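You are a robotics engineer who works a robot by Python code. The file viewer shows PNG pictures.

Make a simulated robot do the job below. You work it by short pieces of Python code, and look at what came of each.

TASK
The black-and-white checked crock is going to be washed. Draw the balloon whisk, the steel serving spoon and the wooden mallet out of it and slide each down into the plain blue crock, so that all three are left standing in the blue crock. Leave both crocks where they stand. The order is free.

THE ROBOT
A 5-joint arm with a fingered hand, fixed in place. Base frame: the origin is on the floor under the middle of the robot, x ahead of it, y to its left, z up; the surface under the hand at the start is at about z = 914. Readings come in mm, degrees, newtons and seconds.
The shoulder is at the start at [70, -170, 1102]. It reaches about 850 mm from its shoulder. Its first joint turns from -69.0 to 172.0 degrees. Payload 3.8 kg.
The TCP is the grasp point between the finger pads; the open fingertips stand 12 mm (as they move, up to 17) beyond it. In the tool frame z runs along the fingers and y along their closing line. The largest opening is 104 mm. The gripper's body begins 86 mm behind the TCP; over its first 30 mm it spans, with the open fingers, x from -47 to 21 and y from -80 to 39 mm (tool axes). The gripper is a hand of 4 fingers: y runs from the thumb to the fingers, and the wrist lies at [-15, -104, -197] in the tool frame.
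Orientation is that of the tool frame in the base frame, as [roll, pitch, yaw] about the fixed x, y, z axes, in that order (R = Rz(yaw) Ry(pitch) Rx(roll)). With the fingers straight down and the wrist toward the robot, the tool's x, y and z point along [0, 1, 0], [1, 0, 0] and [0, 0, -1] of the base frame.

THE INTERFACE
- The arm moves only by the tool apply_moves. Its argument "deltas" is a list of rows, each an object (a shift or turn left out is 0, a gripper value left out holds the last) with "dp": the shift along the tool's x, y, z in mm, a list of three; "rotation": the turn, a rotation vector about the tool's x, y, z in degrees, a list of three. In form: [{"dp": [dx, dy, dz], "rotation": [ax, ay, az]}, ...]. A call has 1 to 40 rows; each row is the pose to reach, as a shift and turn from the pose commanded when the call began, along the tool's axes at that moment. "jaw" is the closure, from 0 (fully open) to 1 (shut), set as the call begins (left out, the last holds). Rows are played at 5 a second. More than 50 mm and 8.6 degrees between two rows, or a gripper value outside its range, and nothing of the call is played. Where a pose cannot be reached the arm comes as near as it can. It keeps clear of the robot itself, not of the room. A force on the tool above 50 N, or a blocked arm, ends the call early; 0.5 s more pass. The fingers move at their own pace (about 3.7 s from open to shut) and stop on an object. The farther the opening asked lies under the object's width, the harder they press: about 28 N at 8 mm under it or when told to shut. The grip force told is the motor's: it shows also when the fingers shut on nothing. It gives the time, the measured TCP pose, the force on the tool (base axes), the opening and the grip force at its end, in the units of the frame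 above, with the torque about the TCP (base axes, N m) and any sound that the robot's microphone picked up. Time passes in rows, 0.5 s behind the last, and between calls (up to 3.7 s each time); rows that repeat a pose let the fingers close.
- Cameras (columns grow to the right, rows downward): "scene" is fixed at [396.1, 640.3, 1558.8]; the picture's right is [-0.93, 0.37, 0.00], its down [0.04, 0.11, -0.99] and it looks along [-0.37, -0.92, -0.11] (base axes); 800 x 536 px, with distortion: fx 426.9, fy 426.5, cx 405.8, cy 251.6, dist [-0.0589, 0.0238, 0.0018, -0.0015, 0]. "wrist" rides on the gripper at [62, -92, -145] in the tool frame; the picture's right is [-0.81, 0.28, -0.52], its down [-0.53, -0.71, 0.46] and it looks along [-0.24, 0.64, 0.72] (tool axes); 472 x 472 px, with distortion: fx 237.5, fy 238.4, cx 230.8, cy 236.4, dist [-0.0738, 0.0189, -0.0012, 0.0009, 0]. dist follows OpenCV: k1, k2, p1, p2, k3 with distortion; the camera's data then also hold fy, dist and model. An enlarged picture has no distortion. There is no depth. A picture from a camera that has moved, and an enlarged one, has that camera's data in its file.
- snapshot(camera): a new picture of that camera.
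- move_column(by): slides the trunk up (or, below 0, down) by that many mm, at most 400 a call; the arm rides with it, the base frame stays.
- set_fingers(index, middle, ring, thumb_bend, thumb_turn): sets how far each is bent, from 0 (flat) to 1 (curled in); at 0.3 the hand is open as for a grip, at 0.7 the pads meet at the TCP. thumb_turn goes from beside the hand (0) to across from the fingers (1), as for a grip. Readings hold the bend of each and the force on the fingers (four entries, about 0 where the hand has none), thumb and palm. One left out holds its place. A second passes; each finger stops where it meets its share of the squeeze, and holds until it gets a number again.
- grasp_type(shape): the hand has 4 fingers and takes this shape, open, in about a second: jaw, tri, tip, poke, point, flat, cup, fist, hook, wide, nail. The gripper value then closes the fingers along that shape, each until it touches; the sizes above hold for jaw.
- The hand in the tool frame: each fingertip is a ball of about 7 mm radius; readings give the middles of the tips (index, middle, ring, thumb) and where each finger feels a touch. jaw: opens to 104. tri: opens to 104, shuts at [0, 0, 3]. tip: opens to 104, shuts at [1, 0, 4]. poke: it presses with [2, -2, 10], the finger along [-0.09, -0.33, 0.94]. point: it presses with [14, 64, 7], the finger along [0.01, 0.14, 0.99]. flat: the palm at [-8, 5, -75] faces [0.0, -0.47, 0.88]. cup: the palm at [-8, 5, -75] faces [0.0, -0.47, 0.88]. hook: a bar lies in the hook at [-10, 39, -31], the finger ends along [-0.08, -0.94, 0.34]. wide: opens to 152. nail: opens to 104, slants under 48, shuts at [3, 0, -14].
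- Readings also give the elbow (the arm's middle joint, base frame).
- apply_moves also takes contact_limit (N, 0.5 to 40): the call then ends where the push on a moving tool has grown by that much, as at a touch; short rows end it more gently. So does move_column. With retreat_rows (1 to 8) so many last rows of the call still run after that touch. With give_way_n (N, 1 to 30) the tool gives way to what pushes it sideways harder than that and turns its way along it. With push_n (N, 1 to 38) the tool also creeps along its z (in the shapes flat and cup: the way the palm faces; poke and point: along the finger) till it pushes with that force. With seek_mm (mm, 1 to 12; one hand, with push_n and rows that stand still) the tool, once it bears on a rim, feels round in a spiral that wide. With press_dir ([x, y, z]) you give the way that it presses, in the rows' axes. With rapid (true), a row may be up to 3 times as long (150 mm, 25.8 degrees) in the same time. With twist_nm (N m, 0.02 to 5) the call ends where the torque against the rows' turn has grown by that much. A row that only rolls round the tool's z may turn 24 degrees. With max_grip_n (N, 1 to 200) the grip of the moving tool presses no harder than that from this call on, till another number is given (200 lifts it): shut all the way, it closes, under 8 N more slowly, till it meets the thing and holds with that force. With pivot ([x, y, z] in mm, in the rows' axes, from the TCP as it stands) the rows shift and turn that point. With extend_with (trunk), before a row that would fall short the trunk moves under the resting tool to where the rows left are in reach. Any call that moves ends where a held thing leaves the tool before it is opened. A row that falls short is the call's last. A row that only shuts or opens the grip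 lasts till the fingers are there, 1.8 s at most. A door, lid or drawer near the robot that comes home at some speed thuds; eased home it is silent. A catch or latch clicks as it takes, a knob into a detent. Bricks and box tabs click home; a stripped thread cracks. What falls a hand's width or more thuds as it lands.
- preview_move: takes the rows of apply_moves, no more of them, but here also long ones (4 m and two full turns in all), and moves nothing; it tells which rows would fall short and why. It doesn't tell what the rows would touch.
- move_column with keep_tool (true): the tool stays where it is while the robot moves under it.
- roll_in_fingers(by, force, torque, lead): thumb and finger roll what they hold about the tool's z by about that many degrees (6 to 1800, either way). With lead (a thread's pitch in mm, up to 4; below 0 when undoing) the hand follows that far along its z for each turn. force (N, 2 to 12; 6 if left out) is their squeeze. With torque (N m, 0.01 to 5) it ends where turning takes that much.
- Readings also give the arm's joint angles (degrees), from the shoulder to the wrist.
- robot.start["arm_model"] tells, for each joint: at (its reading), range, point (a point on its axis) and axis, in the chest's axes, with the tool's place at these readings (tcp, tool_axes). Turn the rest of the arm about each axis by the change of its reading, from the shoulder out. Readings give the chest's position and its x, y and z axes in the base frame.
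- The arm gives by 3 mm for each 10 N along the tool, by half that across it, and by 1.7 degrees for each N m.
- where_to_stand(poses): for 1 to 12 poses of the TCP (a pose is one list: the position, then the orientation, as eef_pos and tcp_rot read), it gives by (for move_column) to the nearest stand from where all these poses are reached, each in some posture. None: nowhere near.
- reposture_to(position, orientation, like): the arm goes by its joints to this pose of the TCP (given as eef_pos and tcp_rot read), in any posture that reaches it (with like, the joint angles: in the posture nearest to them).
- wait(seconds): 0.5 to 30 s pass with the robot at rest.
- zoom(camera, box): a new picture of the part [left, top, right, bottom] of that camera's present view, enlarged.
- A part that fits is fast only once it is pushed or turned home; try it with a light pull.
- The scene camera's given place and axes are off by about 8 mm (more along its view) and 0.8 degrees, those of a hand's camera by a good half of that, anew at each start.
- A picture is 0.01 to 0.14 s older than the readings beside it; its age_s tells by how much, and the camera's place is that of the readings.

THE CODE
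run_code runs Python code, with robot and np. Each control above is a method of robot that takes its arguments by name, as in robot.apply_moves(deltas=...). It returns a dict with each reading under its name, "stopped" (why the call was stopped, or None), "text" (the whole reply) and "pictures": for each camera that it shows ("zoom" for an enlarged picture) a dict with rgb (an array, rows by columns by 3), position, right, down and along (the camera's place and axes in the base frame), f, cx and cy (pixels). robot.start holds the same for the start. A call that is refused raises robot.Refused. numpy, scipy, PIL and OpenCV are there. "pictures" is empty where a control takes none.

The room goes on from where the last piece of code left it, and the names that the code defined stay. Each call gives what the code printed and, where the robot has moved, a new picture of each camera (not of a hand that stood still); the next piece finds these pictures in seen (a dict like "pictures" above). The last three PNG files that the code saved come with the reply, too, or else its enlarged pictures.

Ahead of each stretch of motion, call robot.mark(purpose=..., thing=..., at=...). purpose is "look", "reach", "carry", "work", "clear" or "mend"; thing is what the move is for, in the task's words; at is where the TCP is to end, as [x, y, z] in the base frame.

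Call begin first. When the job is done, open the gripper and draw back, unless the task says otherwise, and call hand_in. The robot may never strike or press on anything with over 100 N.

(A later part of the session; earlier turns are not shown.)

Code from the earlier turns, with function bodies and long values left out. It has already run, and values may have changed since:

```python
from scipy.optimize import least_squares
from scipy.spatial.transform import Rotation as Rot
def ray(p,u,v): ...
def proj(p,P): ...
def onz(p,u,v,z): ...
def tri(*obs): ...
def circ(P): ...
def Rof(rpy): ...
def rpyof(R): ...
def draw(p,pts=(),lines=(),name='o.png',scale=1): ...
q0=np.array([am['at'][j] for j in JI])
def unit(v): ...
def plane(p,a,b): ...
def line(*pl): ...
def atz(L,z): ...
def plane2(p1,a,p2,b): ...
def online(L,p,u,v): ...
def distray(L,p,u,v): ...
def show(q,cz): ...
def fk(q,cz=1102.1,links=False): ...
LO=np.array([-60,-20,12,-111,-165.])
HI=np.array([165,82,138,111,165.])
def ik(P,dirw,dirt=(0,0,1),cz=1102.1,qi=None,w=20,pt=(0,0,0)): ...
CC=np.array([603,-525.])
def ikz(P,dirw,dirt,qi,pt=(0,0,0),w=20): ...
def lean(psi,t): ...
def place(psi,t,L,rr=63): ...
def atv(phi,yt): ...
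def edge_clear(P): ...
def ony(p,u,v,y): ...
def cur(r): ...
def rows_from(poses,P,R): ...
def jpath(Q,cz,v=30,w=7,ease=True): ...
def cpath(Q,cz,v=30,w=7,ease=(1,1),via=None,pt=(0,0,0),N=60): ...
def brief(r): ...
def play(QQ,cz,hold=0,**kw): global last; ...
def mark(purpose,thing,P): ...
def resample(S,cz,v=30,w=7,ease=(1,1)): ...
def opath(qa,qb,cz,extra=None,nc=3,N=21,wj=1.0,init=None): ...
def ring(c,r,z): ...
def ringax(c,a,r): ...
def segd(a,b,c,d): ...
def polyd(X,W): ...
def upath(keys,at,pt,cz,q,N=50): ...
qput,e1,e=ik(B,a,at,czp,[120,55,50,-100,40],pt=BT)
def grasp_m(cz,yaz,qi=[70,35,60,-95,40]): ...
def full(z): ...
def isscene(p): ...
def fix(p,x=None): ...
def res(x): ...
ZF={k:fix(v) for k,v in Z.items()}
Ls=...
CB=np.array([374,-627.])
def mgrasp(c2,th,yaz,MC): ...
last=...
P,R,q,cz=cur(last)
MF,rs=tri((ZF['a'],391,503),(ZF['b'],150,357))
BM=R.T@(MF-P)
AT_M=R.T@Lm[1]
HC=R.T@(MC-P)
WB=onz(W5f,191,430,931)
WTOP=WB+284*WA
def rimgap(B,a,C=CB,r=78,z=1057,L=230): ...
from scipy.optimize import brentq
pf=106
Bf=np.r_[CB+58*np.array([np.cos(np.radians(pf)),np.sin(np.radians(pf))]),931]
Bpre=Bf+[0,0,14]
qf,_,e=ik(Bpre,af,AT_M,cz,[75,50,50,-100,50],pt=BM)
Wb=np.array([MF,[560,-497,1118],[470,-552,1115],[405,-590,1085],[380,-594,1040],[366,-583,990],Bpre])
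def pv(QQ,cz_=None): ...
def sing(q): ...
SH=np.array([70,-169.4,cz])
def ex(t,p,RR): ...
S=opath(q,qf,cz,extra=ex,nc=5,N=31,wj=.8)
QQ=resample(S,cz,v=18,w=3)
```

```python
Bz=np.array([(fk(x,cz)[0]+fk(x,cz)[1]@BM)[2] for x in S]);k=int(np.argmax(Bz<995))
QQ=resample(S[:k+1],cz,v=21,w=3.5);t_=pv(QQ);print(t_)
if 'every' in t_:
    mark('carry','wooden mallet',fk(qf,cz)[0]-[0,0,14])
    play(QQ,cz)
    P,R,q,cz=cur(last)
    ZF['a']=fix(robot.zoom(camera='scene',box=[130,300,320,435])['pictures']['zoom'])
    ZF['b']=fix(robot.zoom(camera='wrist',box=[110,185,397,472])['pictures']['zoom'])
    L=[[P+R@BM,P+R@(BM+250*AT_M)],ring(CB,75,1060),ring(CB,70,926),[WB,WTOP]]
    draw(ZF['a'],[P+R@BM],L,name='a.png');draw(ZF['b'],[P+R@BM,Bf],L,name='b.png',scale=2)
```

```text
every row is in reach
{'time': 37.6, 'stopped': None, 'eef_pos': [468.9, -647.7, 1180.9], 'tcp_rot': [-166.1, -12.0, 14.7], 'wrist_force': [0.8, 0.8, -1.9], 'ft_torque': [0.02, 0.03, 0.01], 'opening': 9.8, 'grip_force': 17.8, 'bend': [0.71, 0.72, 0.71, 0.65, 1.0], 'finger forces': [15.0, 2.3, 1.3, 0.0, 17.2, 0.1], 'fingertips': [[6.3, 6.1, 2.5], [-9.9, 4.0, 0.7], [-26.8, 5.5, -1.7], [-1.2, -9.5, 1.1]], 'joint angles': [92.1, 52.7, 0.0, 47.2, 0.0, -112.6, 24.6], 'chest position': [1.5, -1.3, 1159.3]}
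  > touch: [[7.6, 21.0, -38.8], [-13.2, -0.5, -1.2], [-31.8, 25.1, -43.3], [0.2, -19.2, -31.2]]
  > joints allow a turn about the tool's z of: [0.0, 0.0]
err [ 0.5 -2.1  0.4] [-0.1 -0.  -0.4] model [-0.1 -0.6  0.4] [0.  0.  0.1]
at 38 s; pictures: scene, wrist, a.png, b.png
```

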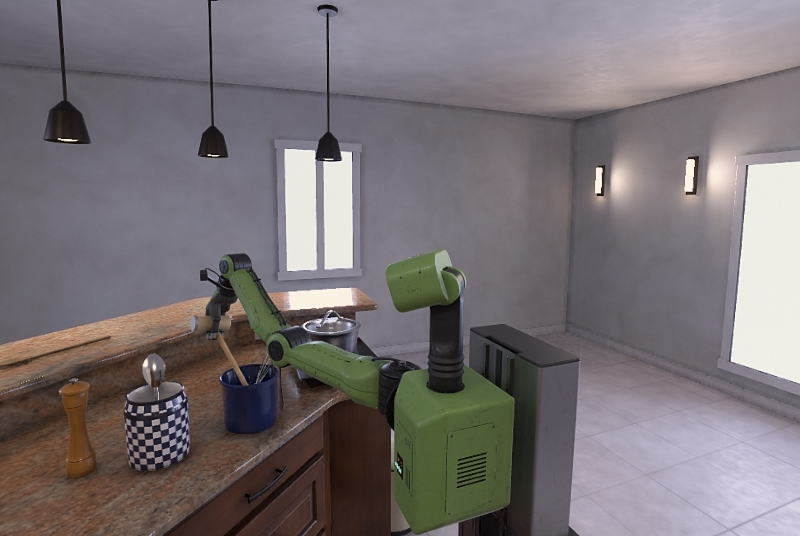

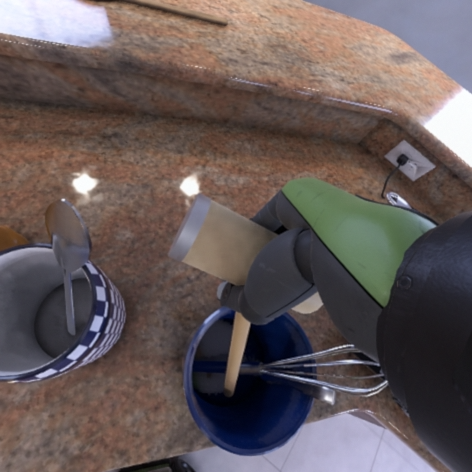

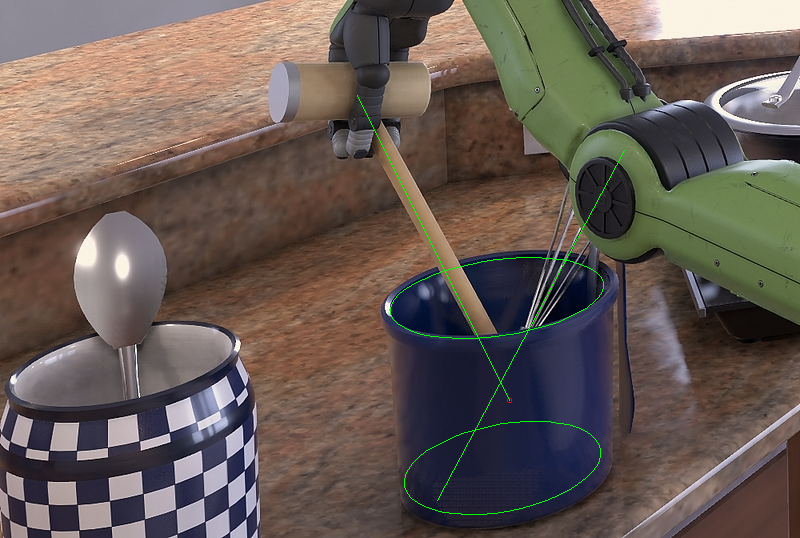

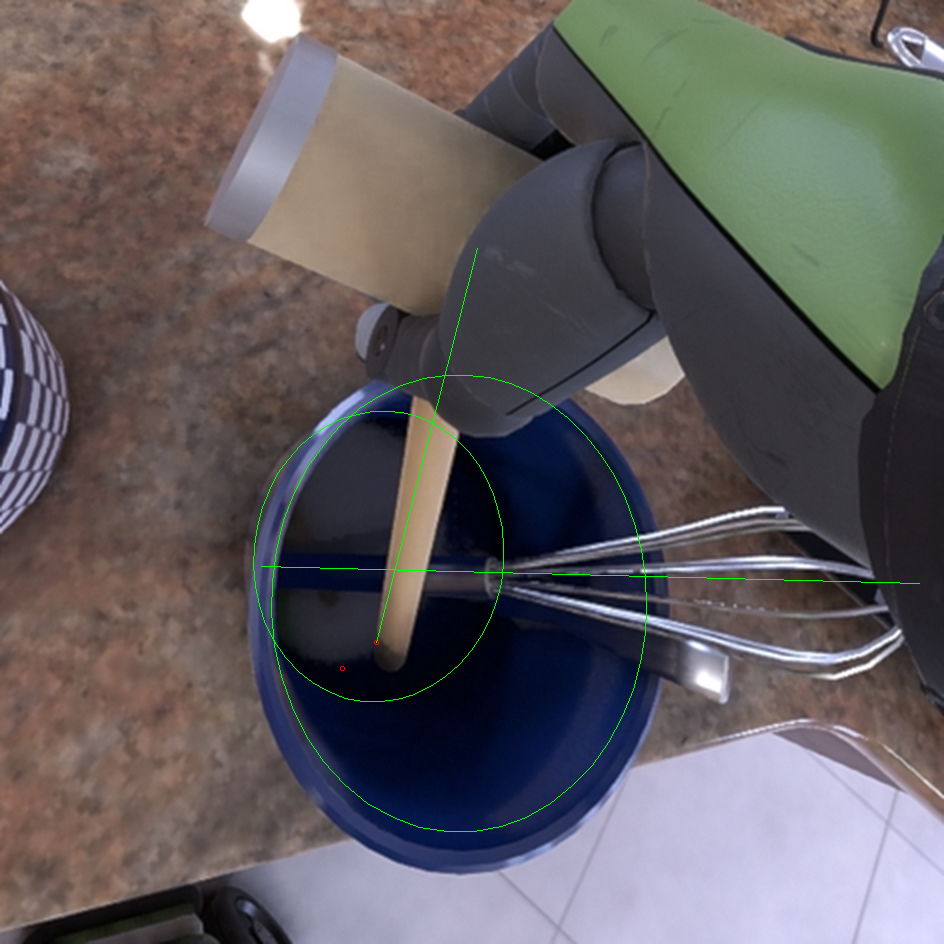

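```python
ZF['w9']=fix(robot.zoom(camera='wrist',box=[0,185,170,355])['pictures']['zoom']);ZF['s9']=ZF['a']
o,d=ray(ZF['b'],195.5,329);MC=P+R@HC
t=brentq(lambda t:np.linalg.norm(o+t*d-MC)-252.5,200,500);MF=o+t*d
Lm=line(plane(ZF['a'],(386,150),(487,333)),plane(ZF['b'],(195.5,329),(217,210)))
print(MF,P+R@BM,online(Lm,ZF['b'],195.5,329),Lm[1],R@AT_M)
rim=np.array([(247,600),(258,690),(290,775),(350,843),(420,870),(470,875),(540,858),(605,805),(645,740),(662,680),(655,530),(625,460),(575,402),(370,385),(310,430),(265,510)])/2
print(circ(np.array([onz(ZF['b'],*u,1058) for u in rim])))
Jn=BM+230*AT_M;BM=R.T@(MF-P);AT_M=unit(Jn-BM)
CB=np.array([373,-625.]);WB2=WB+[-1,2,0];WT2=WTOP+[-1,2,0]
Bf=np.r_[CB+57*np.array([np.cos(np.radians(pf)),np.sin(np.radians(pf))]),931];af=lean(-31,36)
print(rimgap(Bf,af,CB),segd(Bf,Bf+200*af,WB2,WT2))
S=upath([(MF,R@AT_M),(Bf+[1,-2,14],lean(-31,35))],AT_M,BM,cz,q)
QQ=resample(S,cz,v=14,w=2.5)
for qq in QQ:
    p,RR,pts=fk(qq,cz,1);a=RR@AT_M;B=p+RR@BM
    print(B.round(),a.round(2),qq.round(),p.round(),'blue',round(rimgap(B,a,CB)),'whisk',round(segd(B,B+200*a,WB2,WT2)))
Q2=upath([(Bf+[1,-2,14],lean(-31,35)),(Bf,af),(Bf-[0,0,7],af)],AT_M,BM,cz,QQ[-1],N=12)[1:]
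print(Q2[-1],pv(np.vstack([QQ,Q2])))
draw(ZF['w9'],name='a.png',scale=2)
```

```text
[ 362.252 -589.194  997.693] [ 370.165 -589.812  993.829] [ 363.3 -589.2 1000.7] [ 0.422 -0.259  0.869] [ 0.386 -0.274  0.881]
(np.float64(370.9), np.float64(-625.6), np.float64(84.5), array([ 0.1, -0.9,  0. ,  0.6, -0.6, -0.3,  0.4,  0.3,  0.4, -0.3, -0.6,  0. ,  0.3, -0.8,  0.8,  0.4]))
9.770550689604052 18.16439540548646
[ 362. -588.  995.] [ 0.42 -0.28  0.86] [  92.   53.   47. -113.   25.] [ 470. -647. 1177.] blue 48 whisk 30
[ 362. -586.  988.] [ 0.43 -0.28  0.86] [  89.   53.   49. -113.   26.] [ 471. -646. 1169.] blue 44 whisk 30
[ 361. -583.  977.] [ 0.45 -0.28  0.85] [  86.   52.   51. -113.   29.] [ 473. -644. 1156.] blue 38 whisk 28
[ 360. -579.  967.] [ 0.47 -0.29  0.84] [  84.   52.   51. -113.   30.] [ 476. -642. 1143.] blue 32 whisk 26
[ 359. -576.  956.] [ 0.48 -0.3   0.82] [  82.   52.   51. -113.   31.] [ 479. -640. 1129.] blue 25 whisk 25
[ 359. -573.  949.] [ 0.49 -0.3   0.82] [  80.   52.   52. -113.   32.] [ 480. -639. 1120.] blue 20 whisk 23
[ 358. -572.  945.] [ 0.5  -0.3   0.81] [  80.   52.   52. -113.   33.] [ 481. -638. 1115.] blue 17 whisk 22
[  74.425   51.499   54.765 -113.5     36.573] every row is in reach
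at 38 s; pictures: scene, wrist, a.png
```

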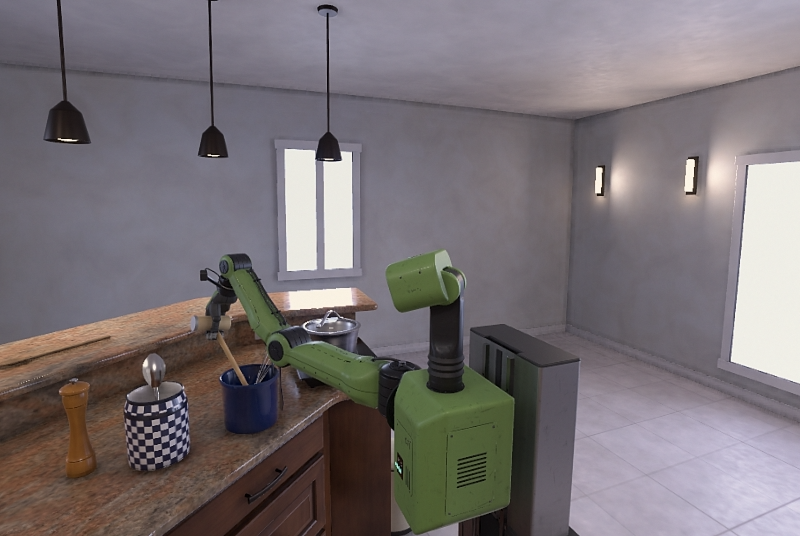

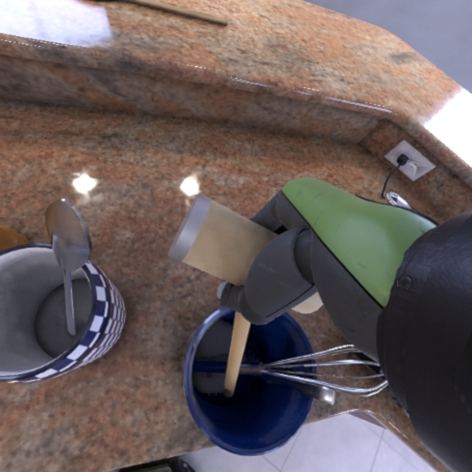

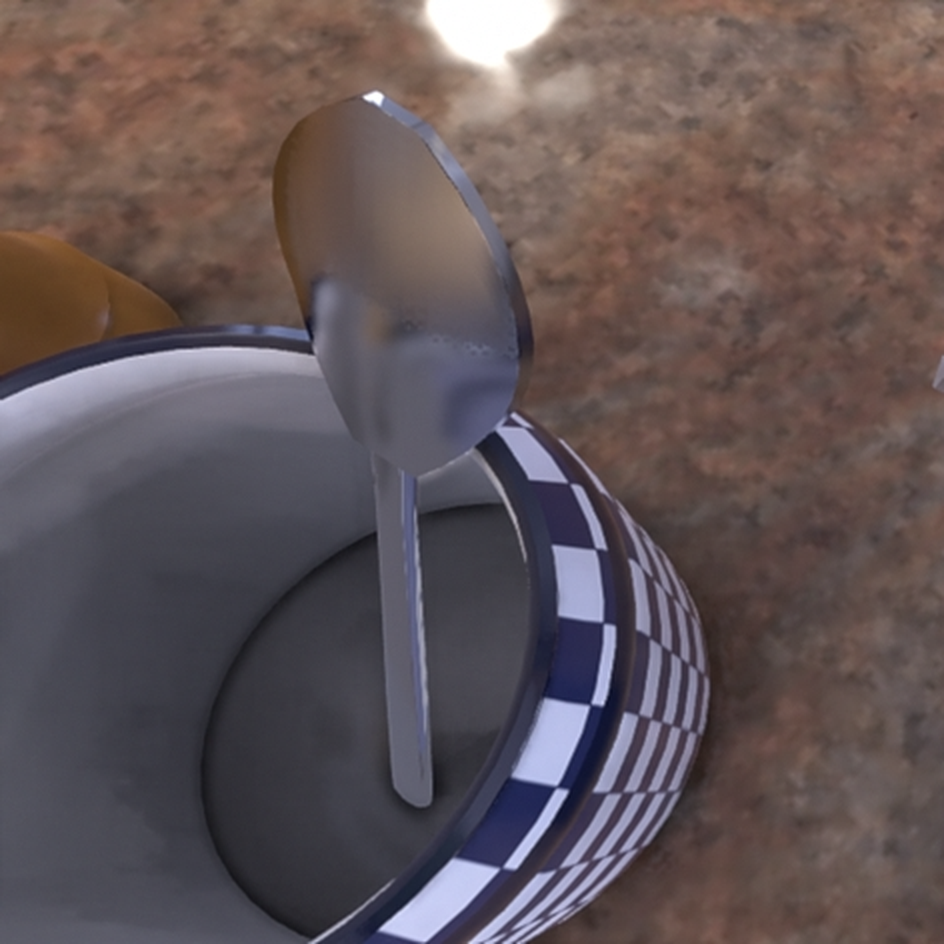

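```python
play(np.vstack([QQ,Q2[1::2],Q2[-1:]]),cz,contact_limit=2.0)
P,R,q,cz=cur(last);print(P+R@BM,R@AT_M,rimgap(P+R@BM,R@AT_M,CB))
ZF['a']=fix(robot.zoom(camera='scene',box=[130,310,320,445])['pictures']['zoom'])
ZF['b']=fix(robot.zoom(camera='wrist',box=[110,185,397,472])['pictures']['zoom'])
L=[[P+R@BM,P+R@(BM+250*AT_M)],ring(CB,75,1060),[WB2,WT2]]
draw(ZF['a'],[P+R@BM],L,name='a.png');draw(ZF['b'],[P+R@BM],L,name='b.png',scale=2)
```

```text
{'time': 42.2, 'stopped': None, 'eef_pos': [482.5, -637.3, 1091.6], 'tcp_rot': [-167.1, -2.2, 5.8], 'wrist_force': [-0.1, 0.5, -0.5], 'ft_torque': [0.06, -0.01, -0.02], 'opening': 9.3, 'grip_force': 12.7, 'bend': [0.7, 0.72, 0.71, 0.65, 1.0], 'finger forces': [9.1, 0.1, 0.7, 0.1, 10.0, 0.0], 'fingertips': [[7.8, 8.1, 3.1], [-9.9, 4.0, 0.7], [-26.8, 5.5, -1.7], [-0.2, -9.6, 1.3]], 'joint angles': [74.1, 51.4, 0.0, 54.7, 0.0, -113.5, 36.9], 'chest position': [-0.2, -1.3, 1162.2]}
  > touch: [[9.1, 21.0, -39.4], -, [-31.1, 24.7, -45.5], [2.5, -19.0, -32.0]]
  > joints allow a turn about the tool's z of: [0.0, 0.0]
err [ 0.5  0.7 -0.4] [ 0.3 -0.3  0.1] model [-0.   0.  -0.4] [ 0.1 -0.1 -0.2]
[ 356.786 -568.819  924.663] [ 0.512 -0.311  0.801] 4.991222029208596
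at 42 s; pictures: scene, wrist, a.png, b.png
```

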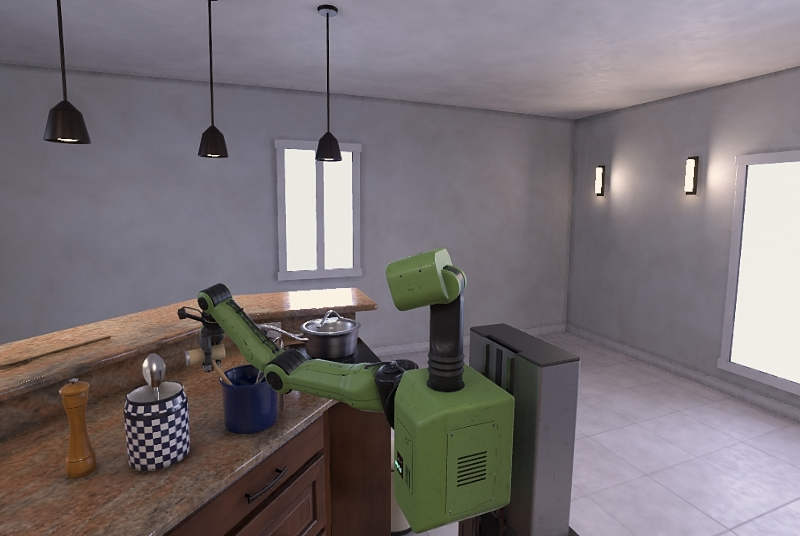

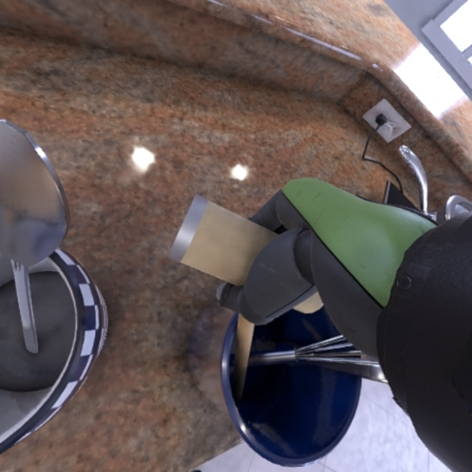

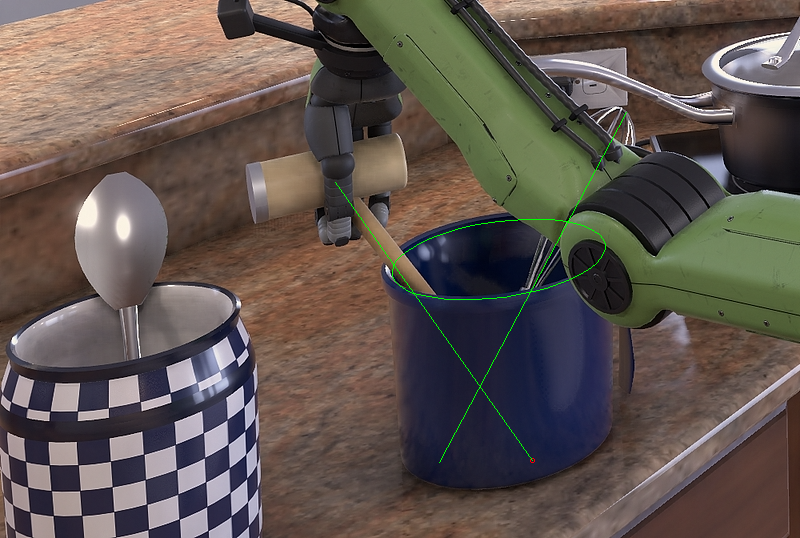

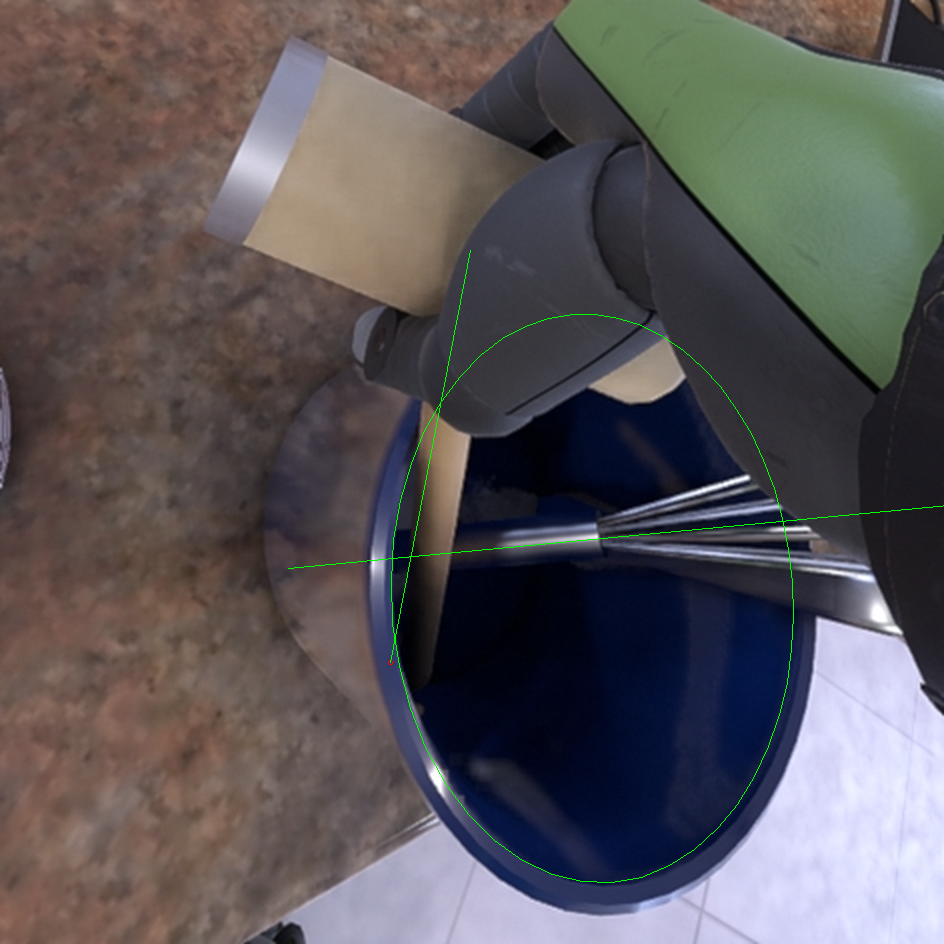

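```python
ZF['w10']=fix(robot.zoom(camera='wrist',box=[0,110,200,370])['pictures']['zoom'])
o,d=ray(ZF['b'],208,339);MC=P+R@HC
t=brentq(lambda t:np.linalg.norm(o+t*d-MC)-252.5,200,500);MF=o+t*d;print(MF,np.linalg.norm(MF[:2]-CB),unit(MC-MF))
if MF[2]<942:
    mark('clear','wooden mallet',P+[0,0,100])
    last=robot.apply_moves(deltas=[{'dp':[0,0,0]}],jaw=0.25);brief(last)
    ZF['a']=fix(robot.zoom(camera='scene',box=[130,310,320,445])['pictures']['zoom'])
    ZF['b']=fix(robot.zoom(camera='wrist',box=[110,185,397,472])['pictures']['zoom'])
```

```text
[ 346.493 -568.839  931.572] 62.102330122670686 [ 0.551 -0.306  0.776]
{'time': 44.1, 'stopped': None, 'eef_pos': [482.7, -637.4, 1091.9], 'tcp_rot': [-167.2, -2.3, 5.7], 'wrist_force': [-0.3, -0.5, -0.2], 'ft_torque': [0.03, -0.01, 0.01], 'opening': 76.2, 'grip_force': 0.1, 'bend': [0.4, 0.4, 0.4, 0.41, 0.99], 'finger forces': [0.0, 0.1, 0.1, 0.0, 0.1, 0.0], 'fingertips': [[5.4, 46.3, 3.6], [-10.9, 45.6, 3.6], [-28.6, 47.5, 0.0], [0.3, -47.1, 2.6]], 'joint angles': [74.2, 51.4, 0.0, 54.7, 0.0, -113.5, 36.9], 'chest position': [-0.1, -1.3, 1162.2]}
  > mean force: [-0.32, -0.06, -0.29]
  > joints allow a turn about the tool's z of: [0.0, 0.0]
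at 44 s; pictures: scene, wrist, 104_zoom.png, 106_zoom.png, 107_zoom.png
```

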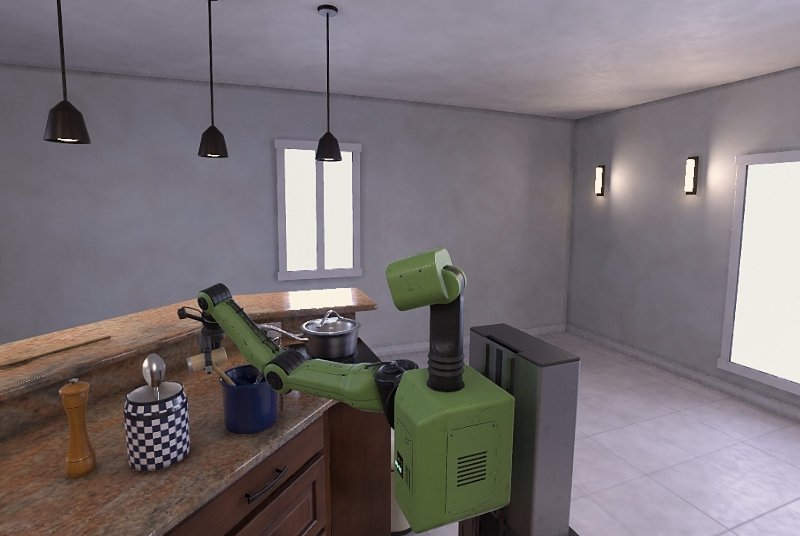

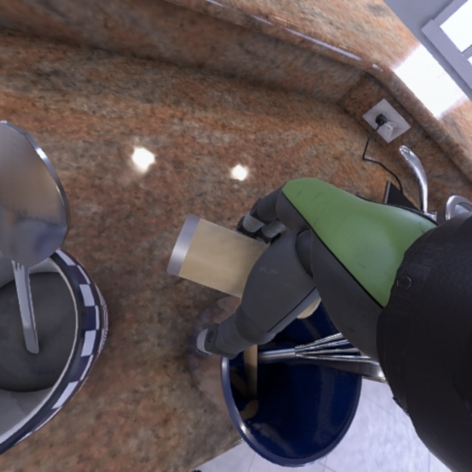

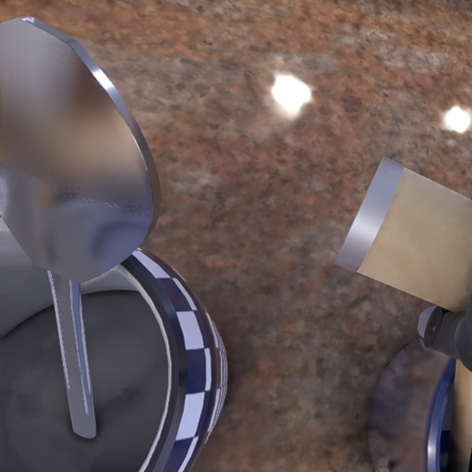

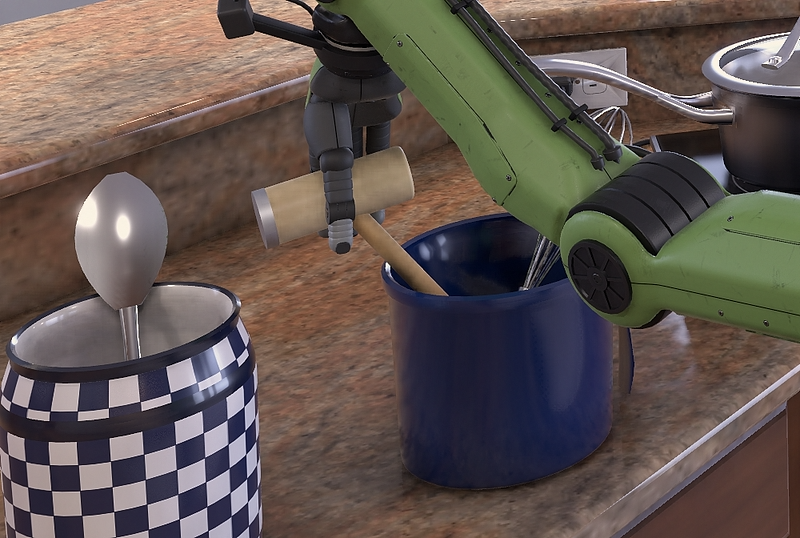

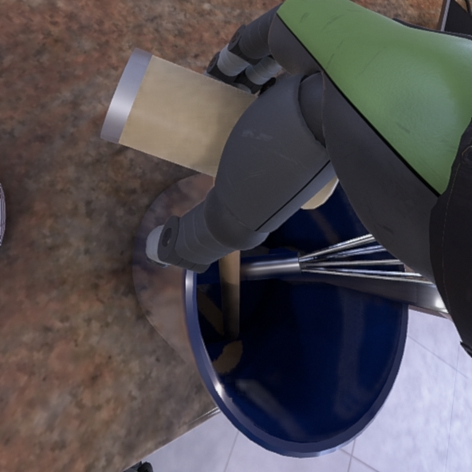

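```python
P,R,q,cz=cur(last)
obs=[(ZF['a'],[(107,175),(128,172),(152,190),(166,215),(166,250),(155,280),(140,304),(115,308),(90,280),(77,245),(78,210),(92,188)]),
(ZF['w9'],np.array([(372,93),(320,108),(285,140),(273,190),(288,280),(325,385),(352,438),(420,476),(480,445),(520,395),(533,340),(512,260),(470,180),(425,122)])/2),
(ZF['w8'],np.array([(495,470),(555,467),(578,490),(578,545),(555,595),(505,616),(458,616),(440,590),(443,545),(462,500)])/2),
(ZF['w10'],[(27,18),(70,38),(110,80),(143,135),(160,190),(150,235),(115,266),(80,283),(35,262),(3,220)])]
th=np.linspace(0,2*np.pi,200)
def bowl(x):
    M=Rot.from_rotvec(x[3:6]).as_matrix()@M0
    return x[:3]+np.outer(x[6]*np.cos(th),M[:,0])+np.outer(x[7]*np.sin(th),M[:,2]),M
u=unit([.1,-.42,.9]);w=unit(np.cross([-.3,.85,.42],u));M0=np.c_[w,np.cross(u,w),u]
def f(x):
    X,_=bowl(x);r=[]
    for p,uv in obs:
        U=proj(p,X);sc_=((x[:3]-p['position'])@p['along'])/p['f'];r+=[np.linalg.norm(polyd(np.array(a,float),U[::4]))*sc_ for a in uv]
    return r
r=least_squares(f,[612,-592,1122,0,0,0,28,45]);X,MS=bowl(r.x);SC=r.x[:3];print(r.x,np.std(r.fun),MS.T)
SF,rs=tri((ZF['w8'],150,386),(ZF['w9'],207,401),(ZF['w10'],84,437));print(SF,rs,np.linalg.norm(SC-SF),unit(SC-SF))
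draw(ZF['w9'],[SC,SF],[X],name='a.png',scale=1.5);draw(ZF['w6'],[SC],[X],name='b.png',scale=2)
us=unit(SC-SF);ns=MS[:,1]
def sgrasp(c2,phi):
    def f(q):
        p,R=fk(q,c2);a=R.T@us;return np.r_[p+3*R[:,2]-SC,20*(R[:,1]+ns),.1*(np.degrees(np.arctan2(a[0],-a[2]))-phi),.3*max(0,35-q[2])]
    return least_squares(f,[70,40,50,-95,40],bounds=(LO,HI)).x
for c2 in (1100,1160,1220):
    for phi in (10,25,40):
        qq=sgrasp(c2,phi);R_=fk(qq,c2)[1];print(c2,phi,show(qq,c2),(R_.T@us).round(2),(R_.T@-ns).round(2))
```

```text
[ 611.804 -591.934 1119.315    0.036    0.07    -0.092   25.994   45.469] 0.9866939308471769 [[ 0.974  0.225 -0.017]
 [-0.19   0.857  0.479]
 [ 0.122 -0.463  0.878]]
[ 588.8 -500.1  919.5] [1.0, 0.8, 0.7] 221.10763319166705 [ 0.104 -0.415  0.904]
1100 10 q [ 99.  41.  30. -96.  55.] yaz -83 y [ 0.12 -0.93 -0.35] z [ 0.46  0.36 -0.81] elbow [ 317. -394. 1168.] wrist [ 494. -566. 1311.] [ 0.55  0.08 -0.83] [-0.    0.99  0.16]
1100 25 q [ 99.  41.  30. -96.  56.] yaz -83 y [ 0.11 -0.93 -0.36] z [ 0.47  0.36 -0.81] elbow [ 317. -394. 1167.] wrist [ 494. -566. 1311.] [ 0.55  0.07 -0.83] [0.01 0.99 0.16]
1100 40 q [ 99.  41.  30. -96.  57.] yaz -84 y [ 0.09 -0.93 -0.36] z [ 0.48  0.36 -0.8 ] elbow [ 317. -394. 1167.] wrist [ 493. -566. 1311.] [ 0.56  0.07 -0.83] [0.02 0.99 0.16]
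1160 10 q [ 92.  41.  30. -95.  52.] yaz -82 y [ 0.13 -0.93 -0.33] z [ 0.35  0.36 -0.87] elbow [ 324. -393. 1200.] wrist [ 515. -566. 1322.] [ 0.43  0.1  -0.9 ] [0.01 0.98 0.17]
1160 25 q [ 92.  41.  30. -95.  53.] yaz -83 y [ 0.11 -0.93 -0.34] z [ 0.35  0.36 -0.86] elbow [ 324. -393. 1200.] wrist [ 515. -566. 1322.] [ 0.44  0.09 -0.89] [0.02 0.98 0.17]
1160 40 q [ 92.  41.  30. -95.  54.] yaz -84 y [ 0.1  -0.93 -0.35] z [ 0.36  0.36 -0.86] elbow [ 324. -393. 1200.] wrist [ 515. -566. 1322.] [ 0.45  0.08 -0.89] [0.03 0.98 0.17]
1220 10 q [ 86.  41.  29. -93.  50.] yaz -82 y [ 0.13 -0.94 -0.32] z [ 0.25  0.34 -0.91] elbow [ 328. -391. 1231.] wrist [ 534. -562. 1330.] [ 0.33  0.12 -0.94] [0.01 0.98 0.19]
1220 25 q [ 86.  41.  29. -93.  51.] yaz -83 y [ 0.12 -0.94 -0.32] z [ 0.25  0.34 -0.9 ] elbow [ 328. -391. 1232.] wrist [ 534. -562. 1330.] [ 0.34  0.11 -0.93] [0.03 0.98 0.19]
1220 40 q [ 86.  41.  29. -93.  52.] yaz -84 y [ 0.11 -0.94 -0.33] z [ 0.26  0.34 -0.9 ] elbow [ 328. -391. 1232.] wrist [ 534. -563. 1330.] [ 0.35  0.11 -0.93] [0.04 0.98 0.19]
at 44 s; pictures: a.png, b.png
```

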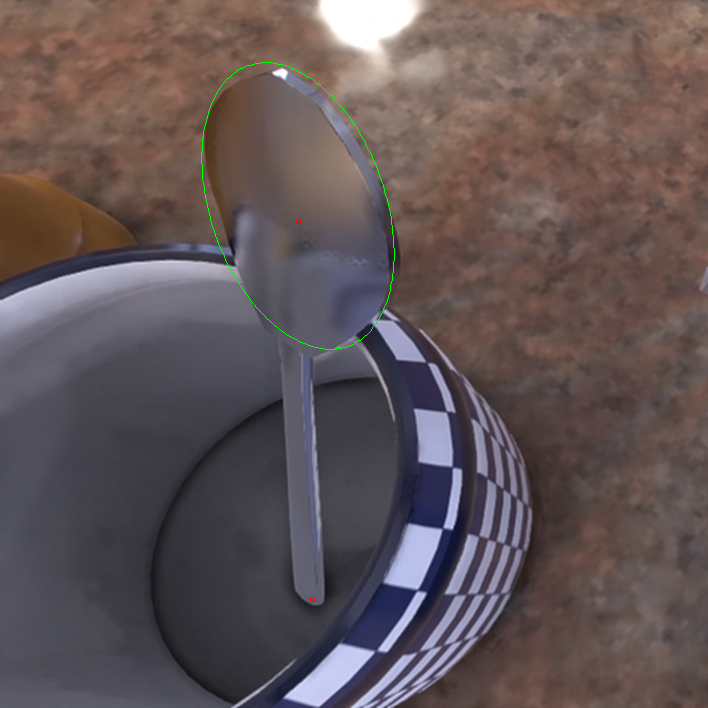

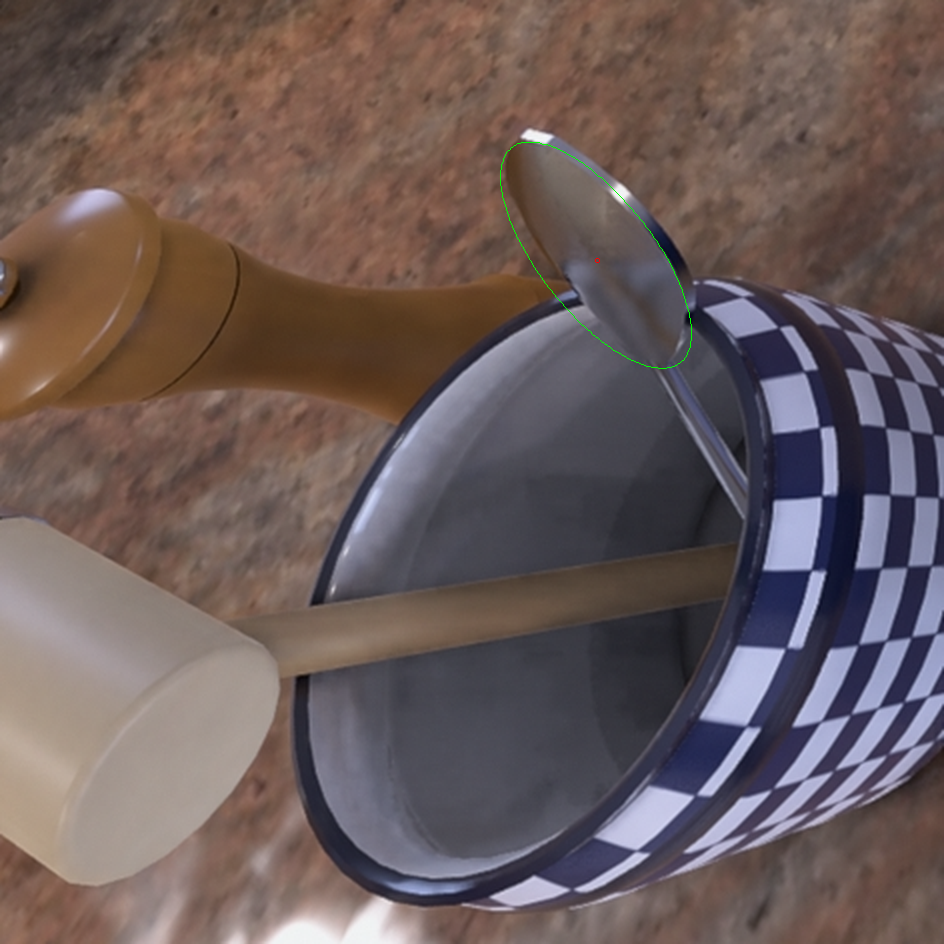

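```python
e1,rs=tri((ZF['a'],260,220),(ZF['b'],118,94))
Lh=line(plane(ZF['a'],(260,220),(405,173)),plane(ZF['b'],(118,94),(235,136)));hx=Lh[1]*np.sign(Lh[1][0]);MC=e1-50.5*hx;MF=onz(ZF['b'],232,338,929)
print(e1,rs,hx,MC,MF,np.linalg.norm(MC-MF),np.degrees(np.arccos(unit(MC-MF)[2])))
SG=SC+6*ns-3*us;GS=np.array([-7,0,3.])
def f(q):
    p,R=fk(q,cz);return np.r_[p+R@GS-SG,20*(R[:,1]+ns),.4*max(0,38-q[2])]
qg=least_squares(f,[85,40,40,-95,50],bounds=(LO,HI)).x;pg,Rg=fk(qg,cz);AT_S=Rg.T@unit(SG-SF);BS=Rg.T@(SF-pg);print(show(qg,cz),pg,AT_S,Rg.T@-ns,sing(qg))
for psi,t in ((-85,15),(-85,20),(-75,18),(-95,18)):
    G,a,B=place(psi,t,220,rr=71)
    for c2 in (cz,1080,1020):
        qq,e1_,e=ik(B,a,AT_S,c2,[80,60,50,-110,50],pt=BS);print(psi,t,c2,round(e),show(qq,c2),(fk(qq)[1]@AT_S).round(2))
def f(q):
    p,R=fk(q,cz);return np.r_[p+R@GS-(SG+68*unit([-.15,-.25,.95])),20*(R-Rg).ravel(),.4*max(0,44-q[2])]
qp=least_squares(f,qg,bounds=(LO,HI)).x;print(show(qp,cz))
def hand_pts(p,R,y=46): return p+np.array([[6,y,4],[-11,y,4],[-28,y,0],[0,-y,3],[6,y,-25],[-28,y,-25],[0,-y+3,-25]])@R.T
def ptseg(X,a,b):
    u=b-a;s_=np.clip((X-a)@u/(u@u),0,1);return np.linalg.norm(X-a-s_[:,None]*u,axis=1)
Wt=np.array([P,P+[0,0,50],[510,-622,1185],[560,-608,1203],fk(qp,cz)[0]])
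S=opath(q,qp,cz,extra=lambda t,p,R:2*polyd(p,Wt),nc=4,N=25)
QQ=resample(S,cz,v=22,w=4)
for qq in QQ:
    p,RR=fk(qq,cz);H=hand_pts(p,RR)
    print(p.round(),qq.round(),'mallet',round(ptseg(H,e1,e1-101*hx).min()-28.5),'spoon',round(np.linalg.norm(H[:,None]-X[None],axis=2).min()-8))
print(pv(QQ))
```

```text
[ 533.1 -633.1 1107.8] [0.3, 0.3] [ 0.959  0.244 -0.147] [ 484.692 -645.42  1115.228] [ 324.35  -579.145  929.   ] 254.52475044426404 42.97355235486726
q [ 90.  41.  34. -96.  54.] yaz -84 y [ 0.1  -0.94 -0.32] z [ 0.36  0.33 -0.87] elbow [ 328. -390. 1190.] wrist [ 520. -553. 1324.] [ 615.624 -586.535 1124.726] [ 0.443  0.09  -0.892] [0.018 0.979 0.202] 0.5799238422928261
-85 15 1162.2 3 q [  71.   64.   59. -113.   65.] yaz -117 y [-0.45 -0.88 -0.15] z [ 0.31  0.   -0.95] elbow [ 220. -475. 1142.] wrist [ 365. -627. 1334.] [ 0.05 -0.29  0.96]
-85 15 1080 0 q [  89.   63.   58. -113.   45.] yaz -98 y [-0.14 -0.98 -0.16] z [ 0.41  0.09 -0.91] elbow [ 223. -473. 1107.] wrist [ 307. -630. 1329.] [ 0.02 -0.26  0.97]
-85 15 1020 2 q [ 117.   61.   38. -107.   15.] yaz -68 y [ 0.38 -0.92 -0.12] z [ 0.45  0.3  -0.84] elbow [ 204. -465. 1123.] wrist [ 240. -675. 1312.] [-0.   -0.23  0.97]
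-85 20 1162.2 1 q [  74.   64.   55. -113.   63.] yaz -117 y [-0.44 -0.87 -0.22] z [ 0.32  0.07 -0.94] elbow [ 222. -474. 1151.] wrist [ 359. -642. 1336.] [ 0.04 -0.36  0.93]
-85 20 1080 0 q [  97.   63.   47. -110.   38.] yaz -92 y [-0.03 -0.97 -0.25] z [ 0.42  0.22 -0.88] elbow [ 220. -472. 1129.] wrist [ 293. -662. 1327.] [ 0.03 -0.34  0.94]
-85 20 1020 4 q [ 119.   61.   37. -108.   17.] yaz -68 y [ 0.36 -0.92 -0.17] z [ 0.46  0.34 -0.82] elbow [ 199. -467. 1124.] wrist [ 232. -682. 1309.] [-0.02 -0.29  0.96]
-75 18 1162.2 0 q [  72.   63.   59. -113.   62.] yaz -114 y [-0.4  -0.9  -0.16] z [ 0.3   0.03 -0.95] elbow [ 226. -471. 1143.] wrist [ 371. -624. 1335.] [ 0.08 -0.3   0.95]
-75 18 1080 0 q [  99.   61.   45. -108.   32.] yaz -85 y [ 0.09 -0.97 -0.22] z [ 0.38  0.24 -0.9 ] elbow [ 227. -467. 1135.] wrist [ 304. -661. 1329.] [ 0.08 -0.3   0.95]
-75 18 1020 5 q [ 117.   60.   38. -108.   15.] yaz -66 y [ 0.4  -0.91 -0.13] z [ 0.43  0.31 -0.85] elbow [ 209. -463. 1125.] wrist [ 249. -672. 1314.] [ 0.01 -0.23  0.97]
-95 18 1162.2 4 q [  74.   65.   54. -113.   65.] yaz -120 y [-0.48 -0.85 -0.23] z [ 0.34  0.06 -0.94] elbow [ 216. -477. 1152.] wrist [ 351. -649. 1335.] [ 0.01 -0.36  0.93]
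-95 18 1080 1 q [  91.   65.   55. -113.   47.] yaz -101 y [-0.18 -0.95 -0.23] z [ 0.44  0.13 -0.89] elbow [ 215. -476. 1112.] wrist [ 292. -646. 1328.] [-0.02 -0.32  0.95]
-95 18 1020 1 q [ 119.   62.   37. -108.   17.] yaz -70 y [ 0.34 -0.92 -0.17] z [ 0.48  0.33 -0.81] elbow [ 194. -470. 1123.] wrist [ 222. -685. 1307.] [-0.04 -0.29  0.96]
q [ 93.  42.  40. -97.  53.] yaz -83 y [ 0.12 -0.96 -0.23] z [ 0.47  0.27 -0.84] elbow [ 320. -397. 1204.] wrist [ 486. -555. 1374.]
[ 483. -638. 1100.] [  76.   51.   54. -113.   36.] mallet 10 spoon 100
[ 483. -638. 1114.] [  79.   51.   51. -113.   35.] mallet 10 spoon 102
[ 484. -637. 1133.] [  84.   51.   49. -113.   34.] mallet 4 spoon 104
[ 489. -634. 1152.] [  87.   51.   47. -113.   34.] mallet 5 spoon 104
[ 499. -629. 1168.] [  90.   50.   47. -113.   36.] mallet 13 spoon 94
[ 512. -622. 1182.] [  91.   49.   47. -112.   39.] mallet 23 spoon 83
[ 528. -617. 1192.] [  93.   47.   46. -110.   42.] mallet 33 spoon 72
[ 546. -612. 1198.] [  93.   46.   45. -108.   45.] mallet 40 spoon 59
[ 565. -608. 1199.] [  94.   45.   44. -104.   48.] mallet 44 spoon 48
[ 585. -605. 1196.] [  93.   43.   42. -101.   50.] mallet 46 spoon 37
[ 598. -604. 1193.] [ 93.  43.  41. -98.  52.] mallet 49 spoon 31
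[ 604. -603. 1190.] [ 93.  42.  40. -97.  53.] mallet 51 spoon 28
every row is in reach
at 44 s; pictures: scene, wrist
```

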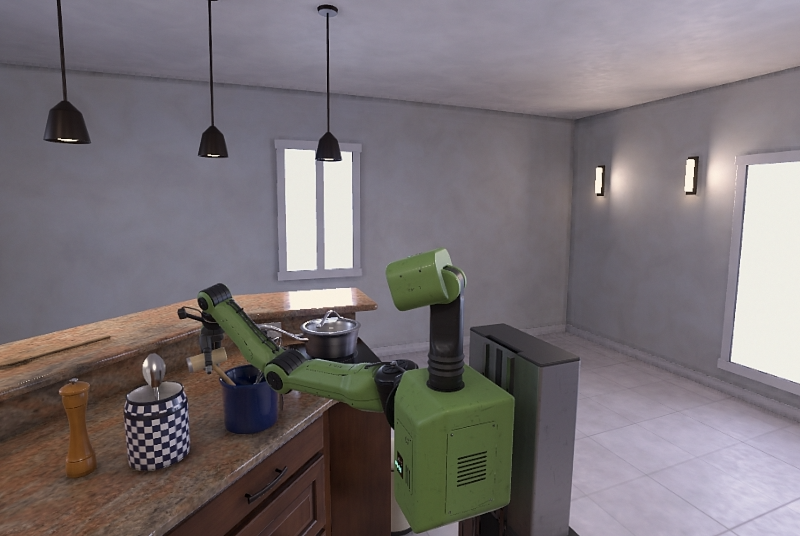

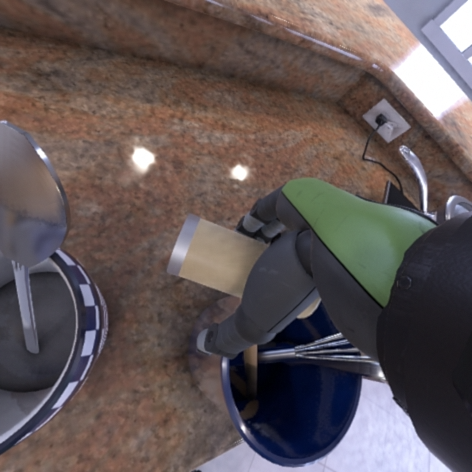

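```python
Wt=np.array([P,P+[0,-11,50],[497,-645,1172],[545,-622,1198],[590,-605,1190],[606,-598,1168],pg])
S=opath(q,qg,cz,extra=lambda t,p,R:3*polyd(p,Wt),nc=6,N=33)
QQ=resample(S,cz,v=19,w=4);dm=[]
for qq in QQ:
    p,RR=fk(qq,cz);H=hand_pts(p,RR);dm.append((ptseg(H,e1,e1-101*hx).min()-28.5,np.linalg.norm(H[:,None]-X[None],axis=2).min()-8,np.hypot(np.linalg.norm(H[:,:2]-CC,axis=1)-62,H[:,2]-1080).min()-11))
    print(p.round(),qq.round(),np.round(dm[-1]))
print(pv(QQ))
```

```text
[ 483. -639. 1099.] [  75.   52.   54. -113.   37.] [ 11. 100.  74.]
[ 483. -642. 1112.] [  77.   52.   54. -113.   37.] [ 13. 100.  80.]
[ 483. -646. 1130.] [  80.   52.   53. -113.   37.] [ 12. 102.  91.]
[ 486. -648. 1148.] [  83.   52.   52. -112.   38.] [ 16. 103. 101.]
[ 494. -645. 1164.] [  86.   51.   51. -111.   38.] [ 22. 100. 107.]
[ 506. -640. 1177.] [  89.   50.   49. -110.   40.] [ 29.  95. 110.]
[ 521. -634. 1186.] [  90.   49.   48. -108.   41.] [ 36.  87. 112.]
[ 537. -627. 1192.] [  91.   47.   47. -107.   43.] [ 41.  74. 112.]
[ 554. -619. 1195.] [  92.   46.   46. -105.   44.] [ 44.  60. 112.]
[ 571. -612. 1195.] [  92.   45.   45. -102.   46.] [ 44.  46. 110.]
[ 587. -606. 1189.] [  92.   43.   42. -100.   48.] [ 43.  33. 100.]
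[ 600. -601. 1177.] [ 92.  42.  40. -98.  50.] [40. 23. 85.]
[ 608. -596. 1161.] [ 91.  42.  38. -97.  52.] [35. 20. 68.]
[ 612. -591. 1143.] [ 91.  41.  36. -97.  53.] [31. 22. 51.]
[ 614. -588. 1131.] [ 90.  41.  35. -97.  54.] [26. 24. 41.]
[ 616. -587. 1125.] [ 90.  41.  34. -96.  54.] [26. 27. 36.]
every row is in reach
at 44 s; pictures: scene, wrist
```

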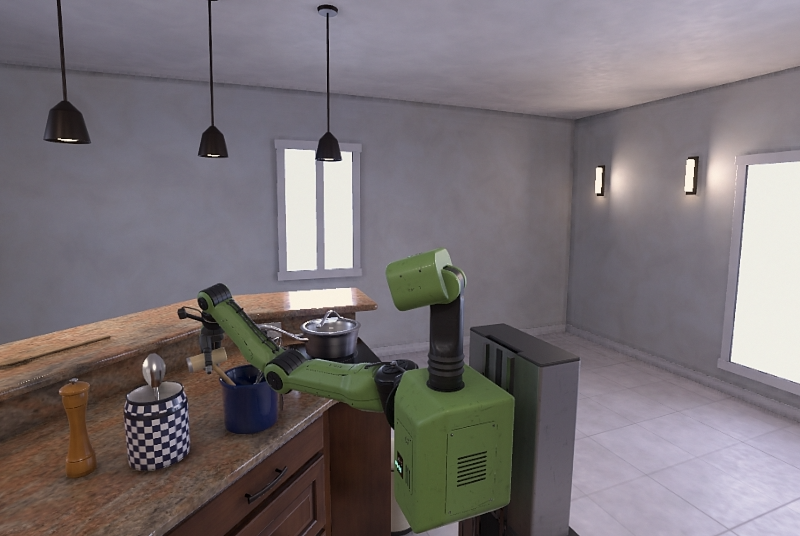

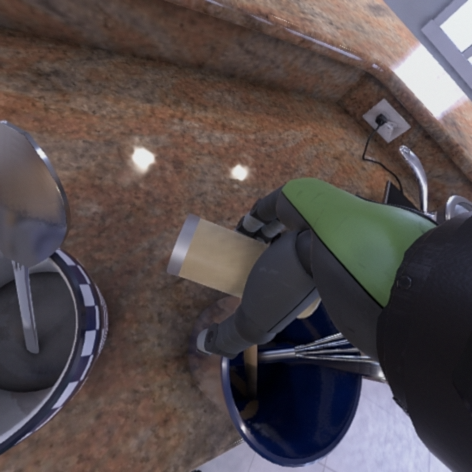

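```python
mark('reach','steel serving spoon',pg)
play(QQ,cz)
P,R,q,cz=cur(last)
ZF['a']=fix(robot.zoom(camera='scene',box=[110,315,310,450])['pictures']['zoom'])
ZF['b']=fix(robot.zoom(camera='wrist',box=[150,190,350,390])['pictures']['zoom'])
sh=P+np.array([[6,7,4],[-11,7,4],[-27,8,0],[0,-8,3]])@R.T
draw(ZF['a'],list(sh)+[e1],[X],name='a.png');draw(ZF['b'],list(sh),[X],name='b.png',scale=2)
```

```text
{'time': 47.7, 'stopped': None, 'eef_pos': [615.0, -586.1, 1124.8], 'tcp_rot': [-160.4, -22.3, -1.4], 'wrist_force': [0.0, -0.3, -0.3], 'ft_torque': [0.02, 0.0, 0.01], 'opening': 76.2, 'grip_force': 0.1, 'bend': [0.4, 0.4, 0.4, 0.41, 0.99], 'finger forces': [0.0, 0.1, 0.0, 0.0, 0.0, 0.0], 'fingertips': [[5.4, 46.3, 3.6], [-10.9, 45.6, 3.6], [-28.6, 47.5, 0.0], [0.3, -47.1, 2.6]], 'joint angles': [89.7, 40.5, 0.0, 35.1, 0.0, -96.8, 54.4], 'chest position': [0.3, -0.2, 1155.9]}
  > joints allow a turn about the tool's z of: [0.0, 0.0]
err [-0.6  0.4  0.1] [-0.3  0.3 -0.2] model [-0.5  0.1  1.2] [ 0.  -0.1  0. ]
at 48 s; pictures: scene, wrist, a.png, b.png
```

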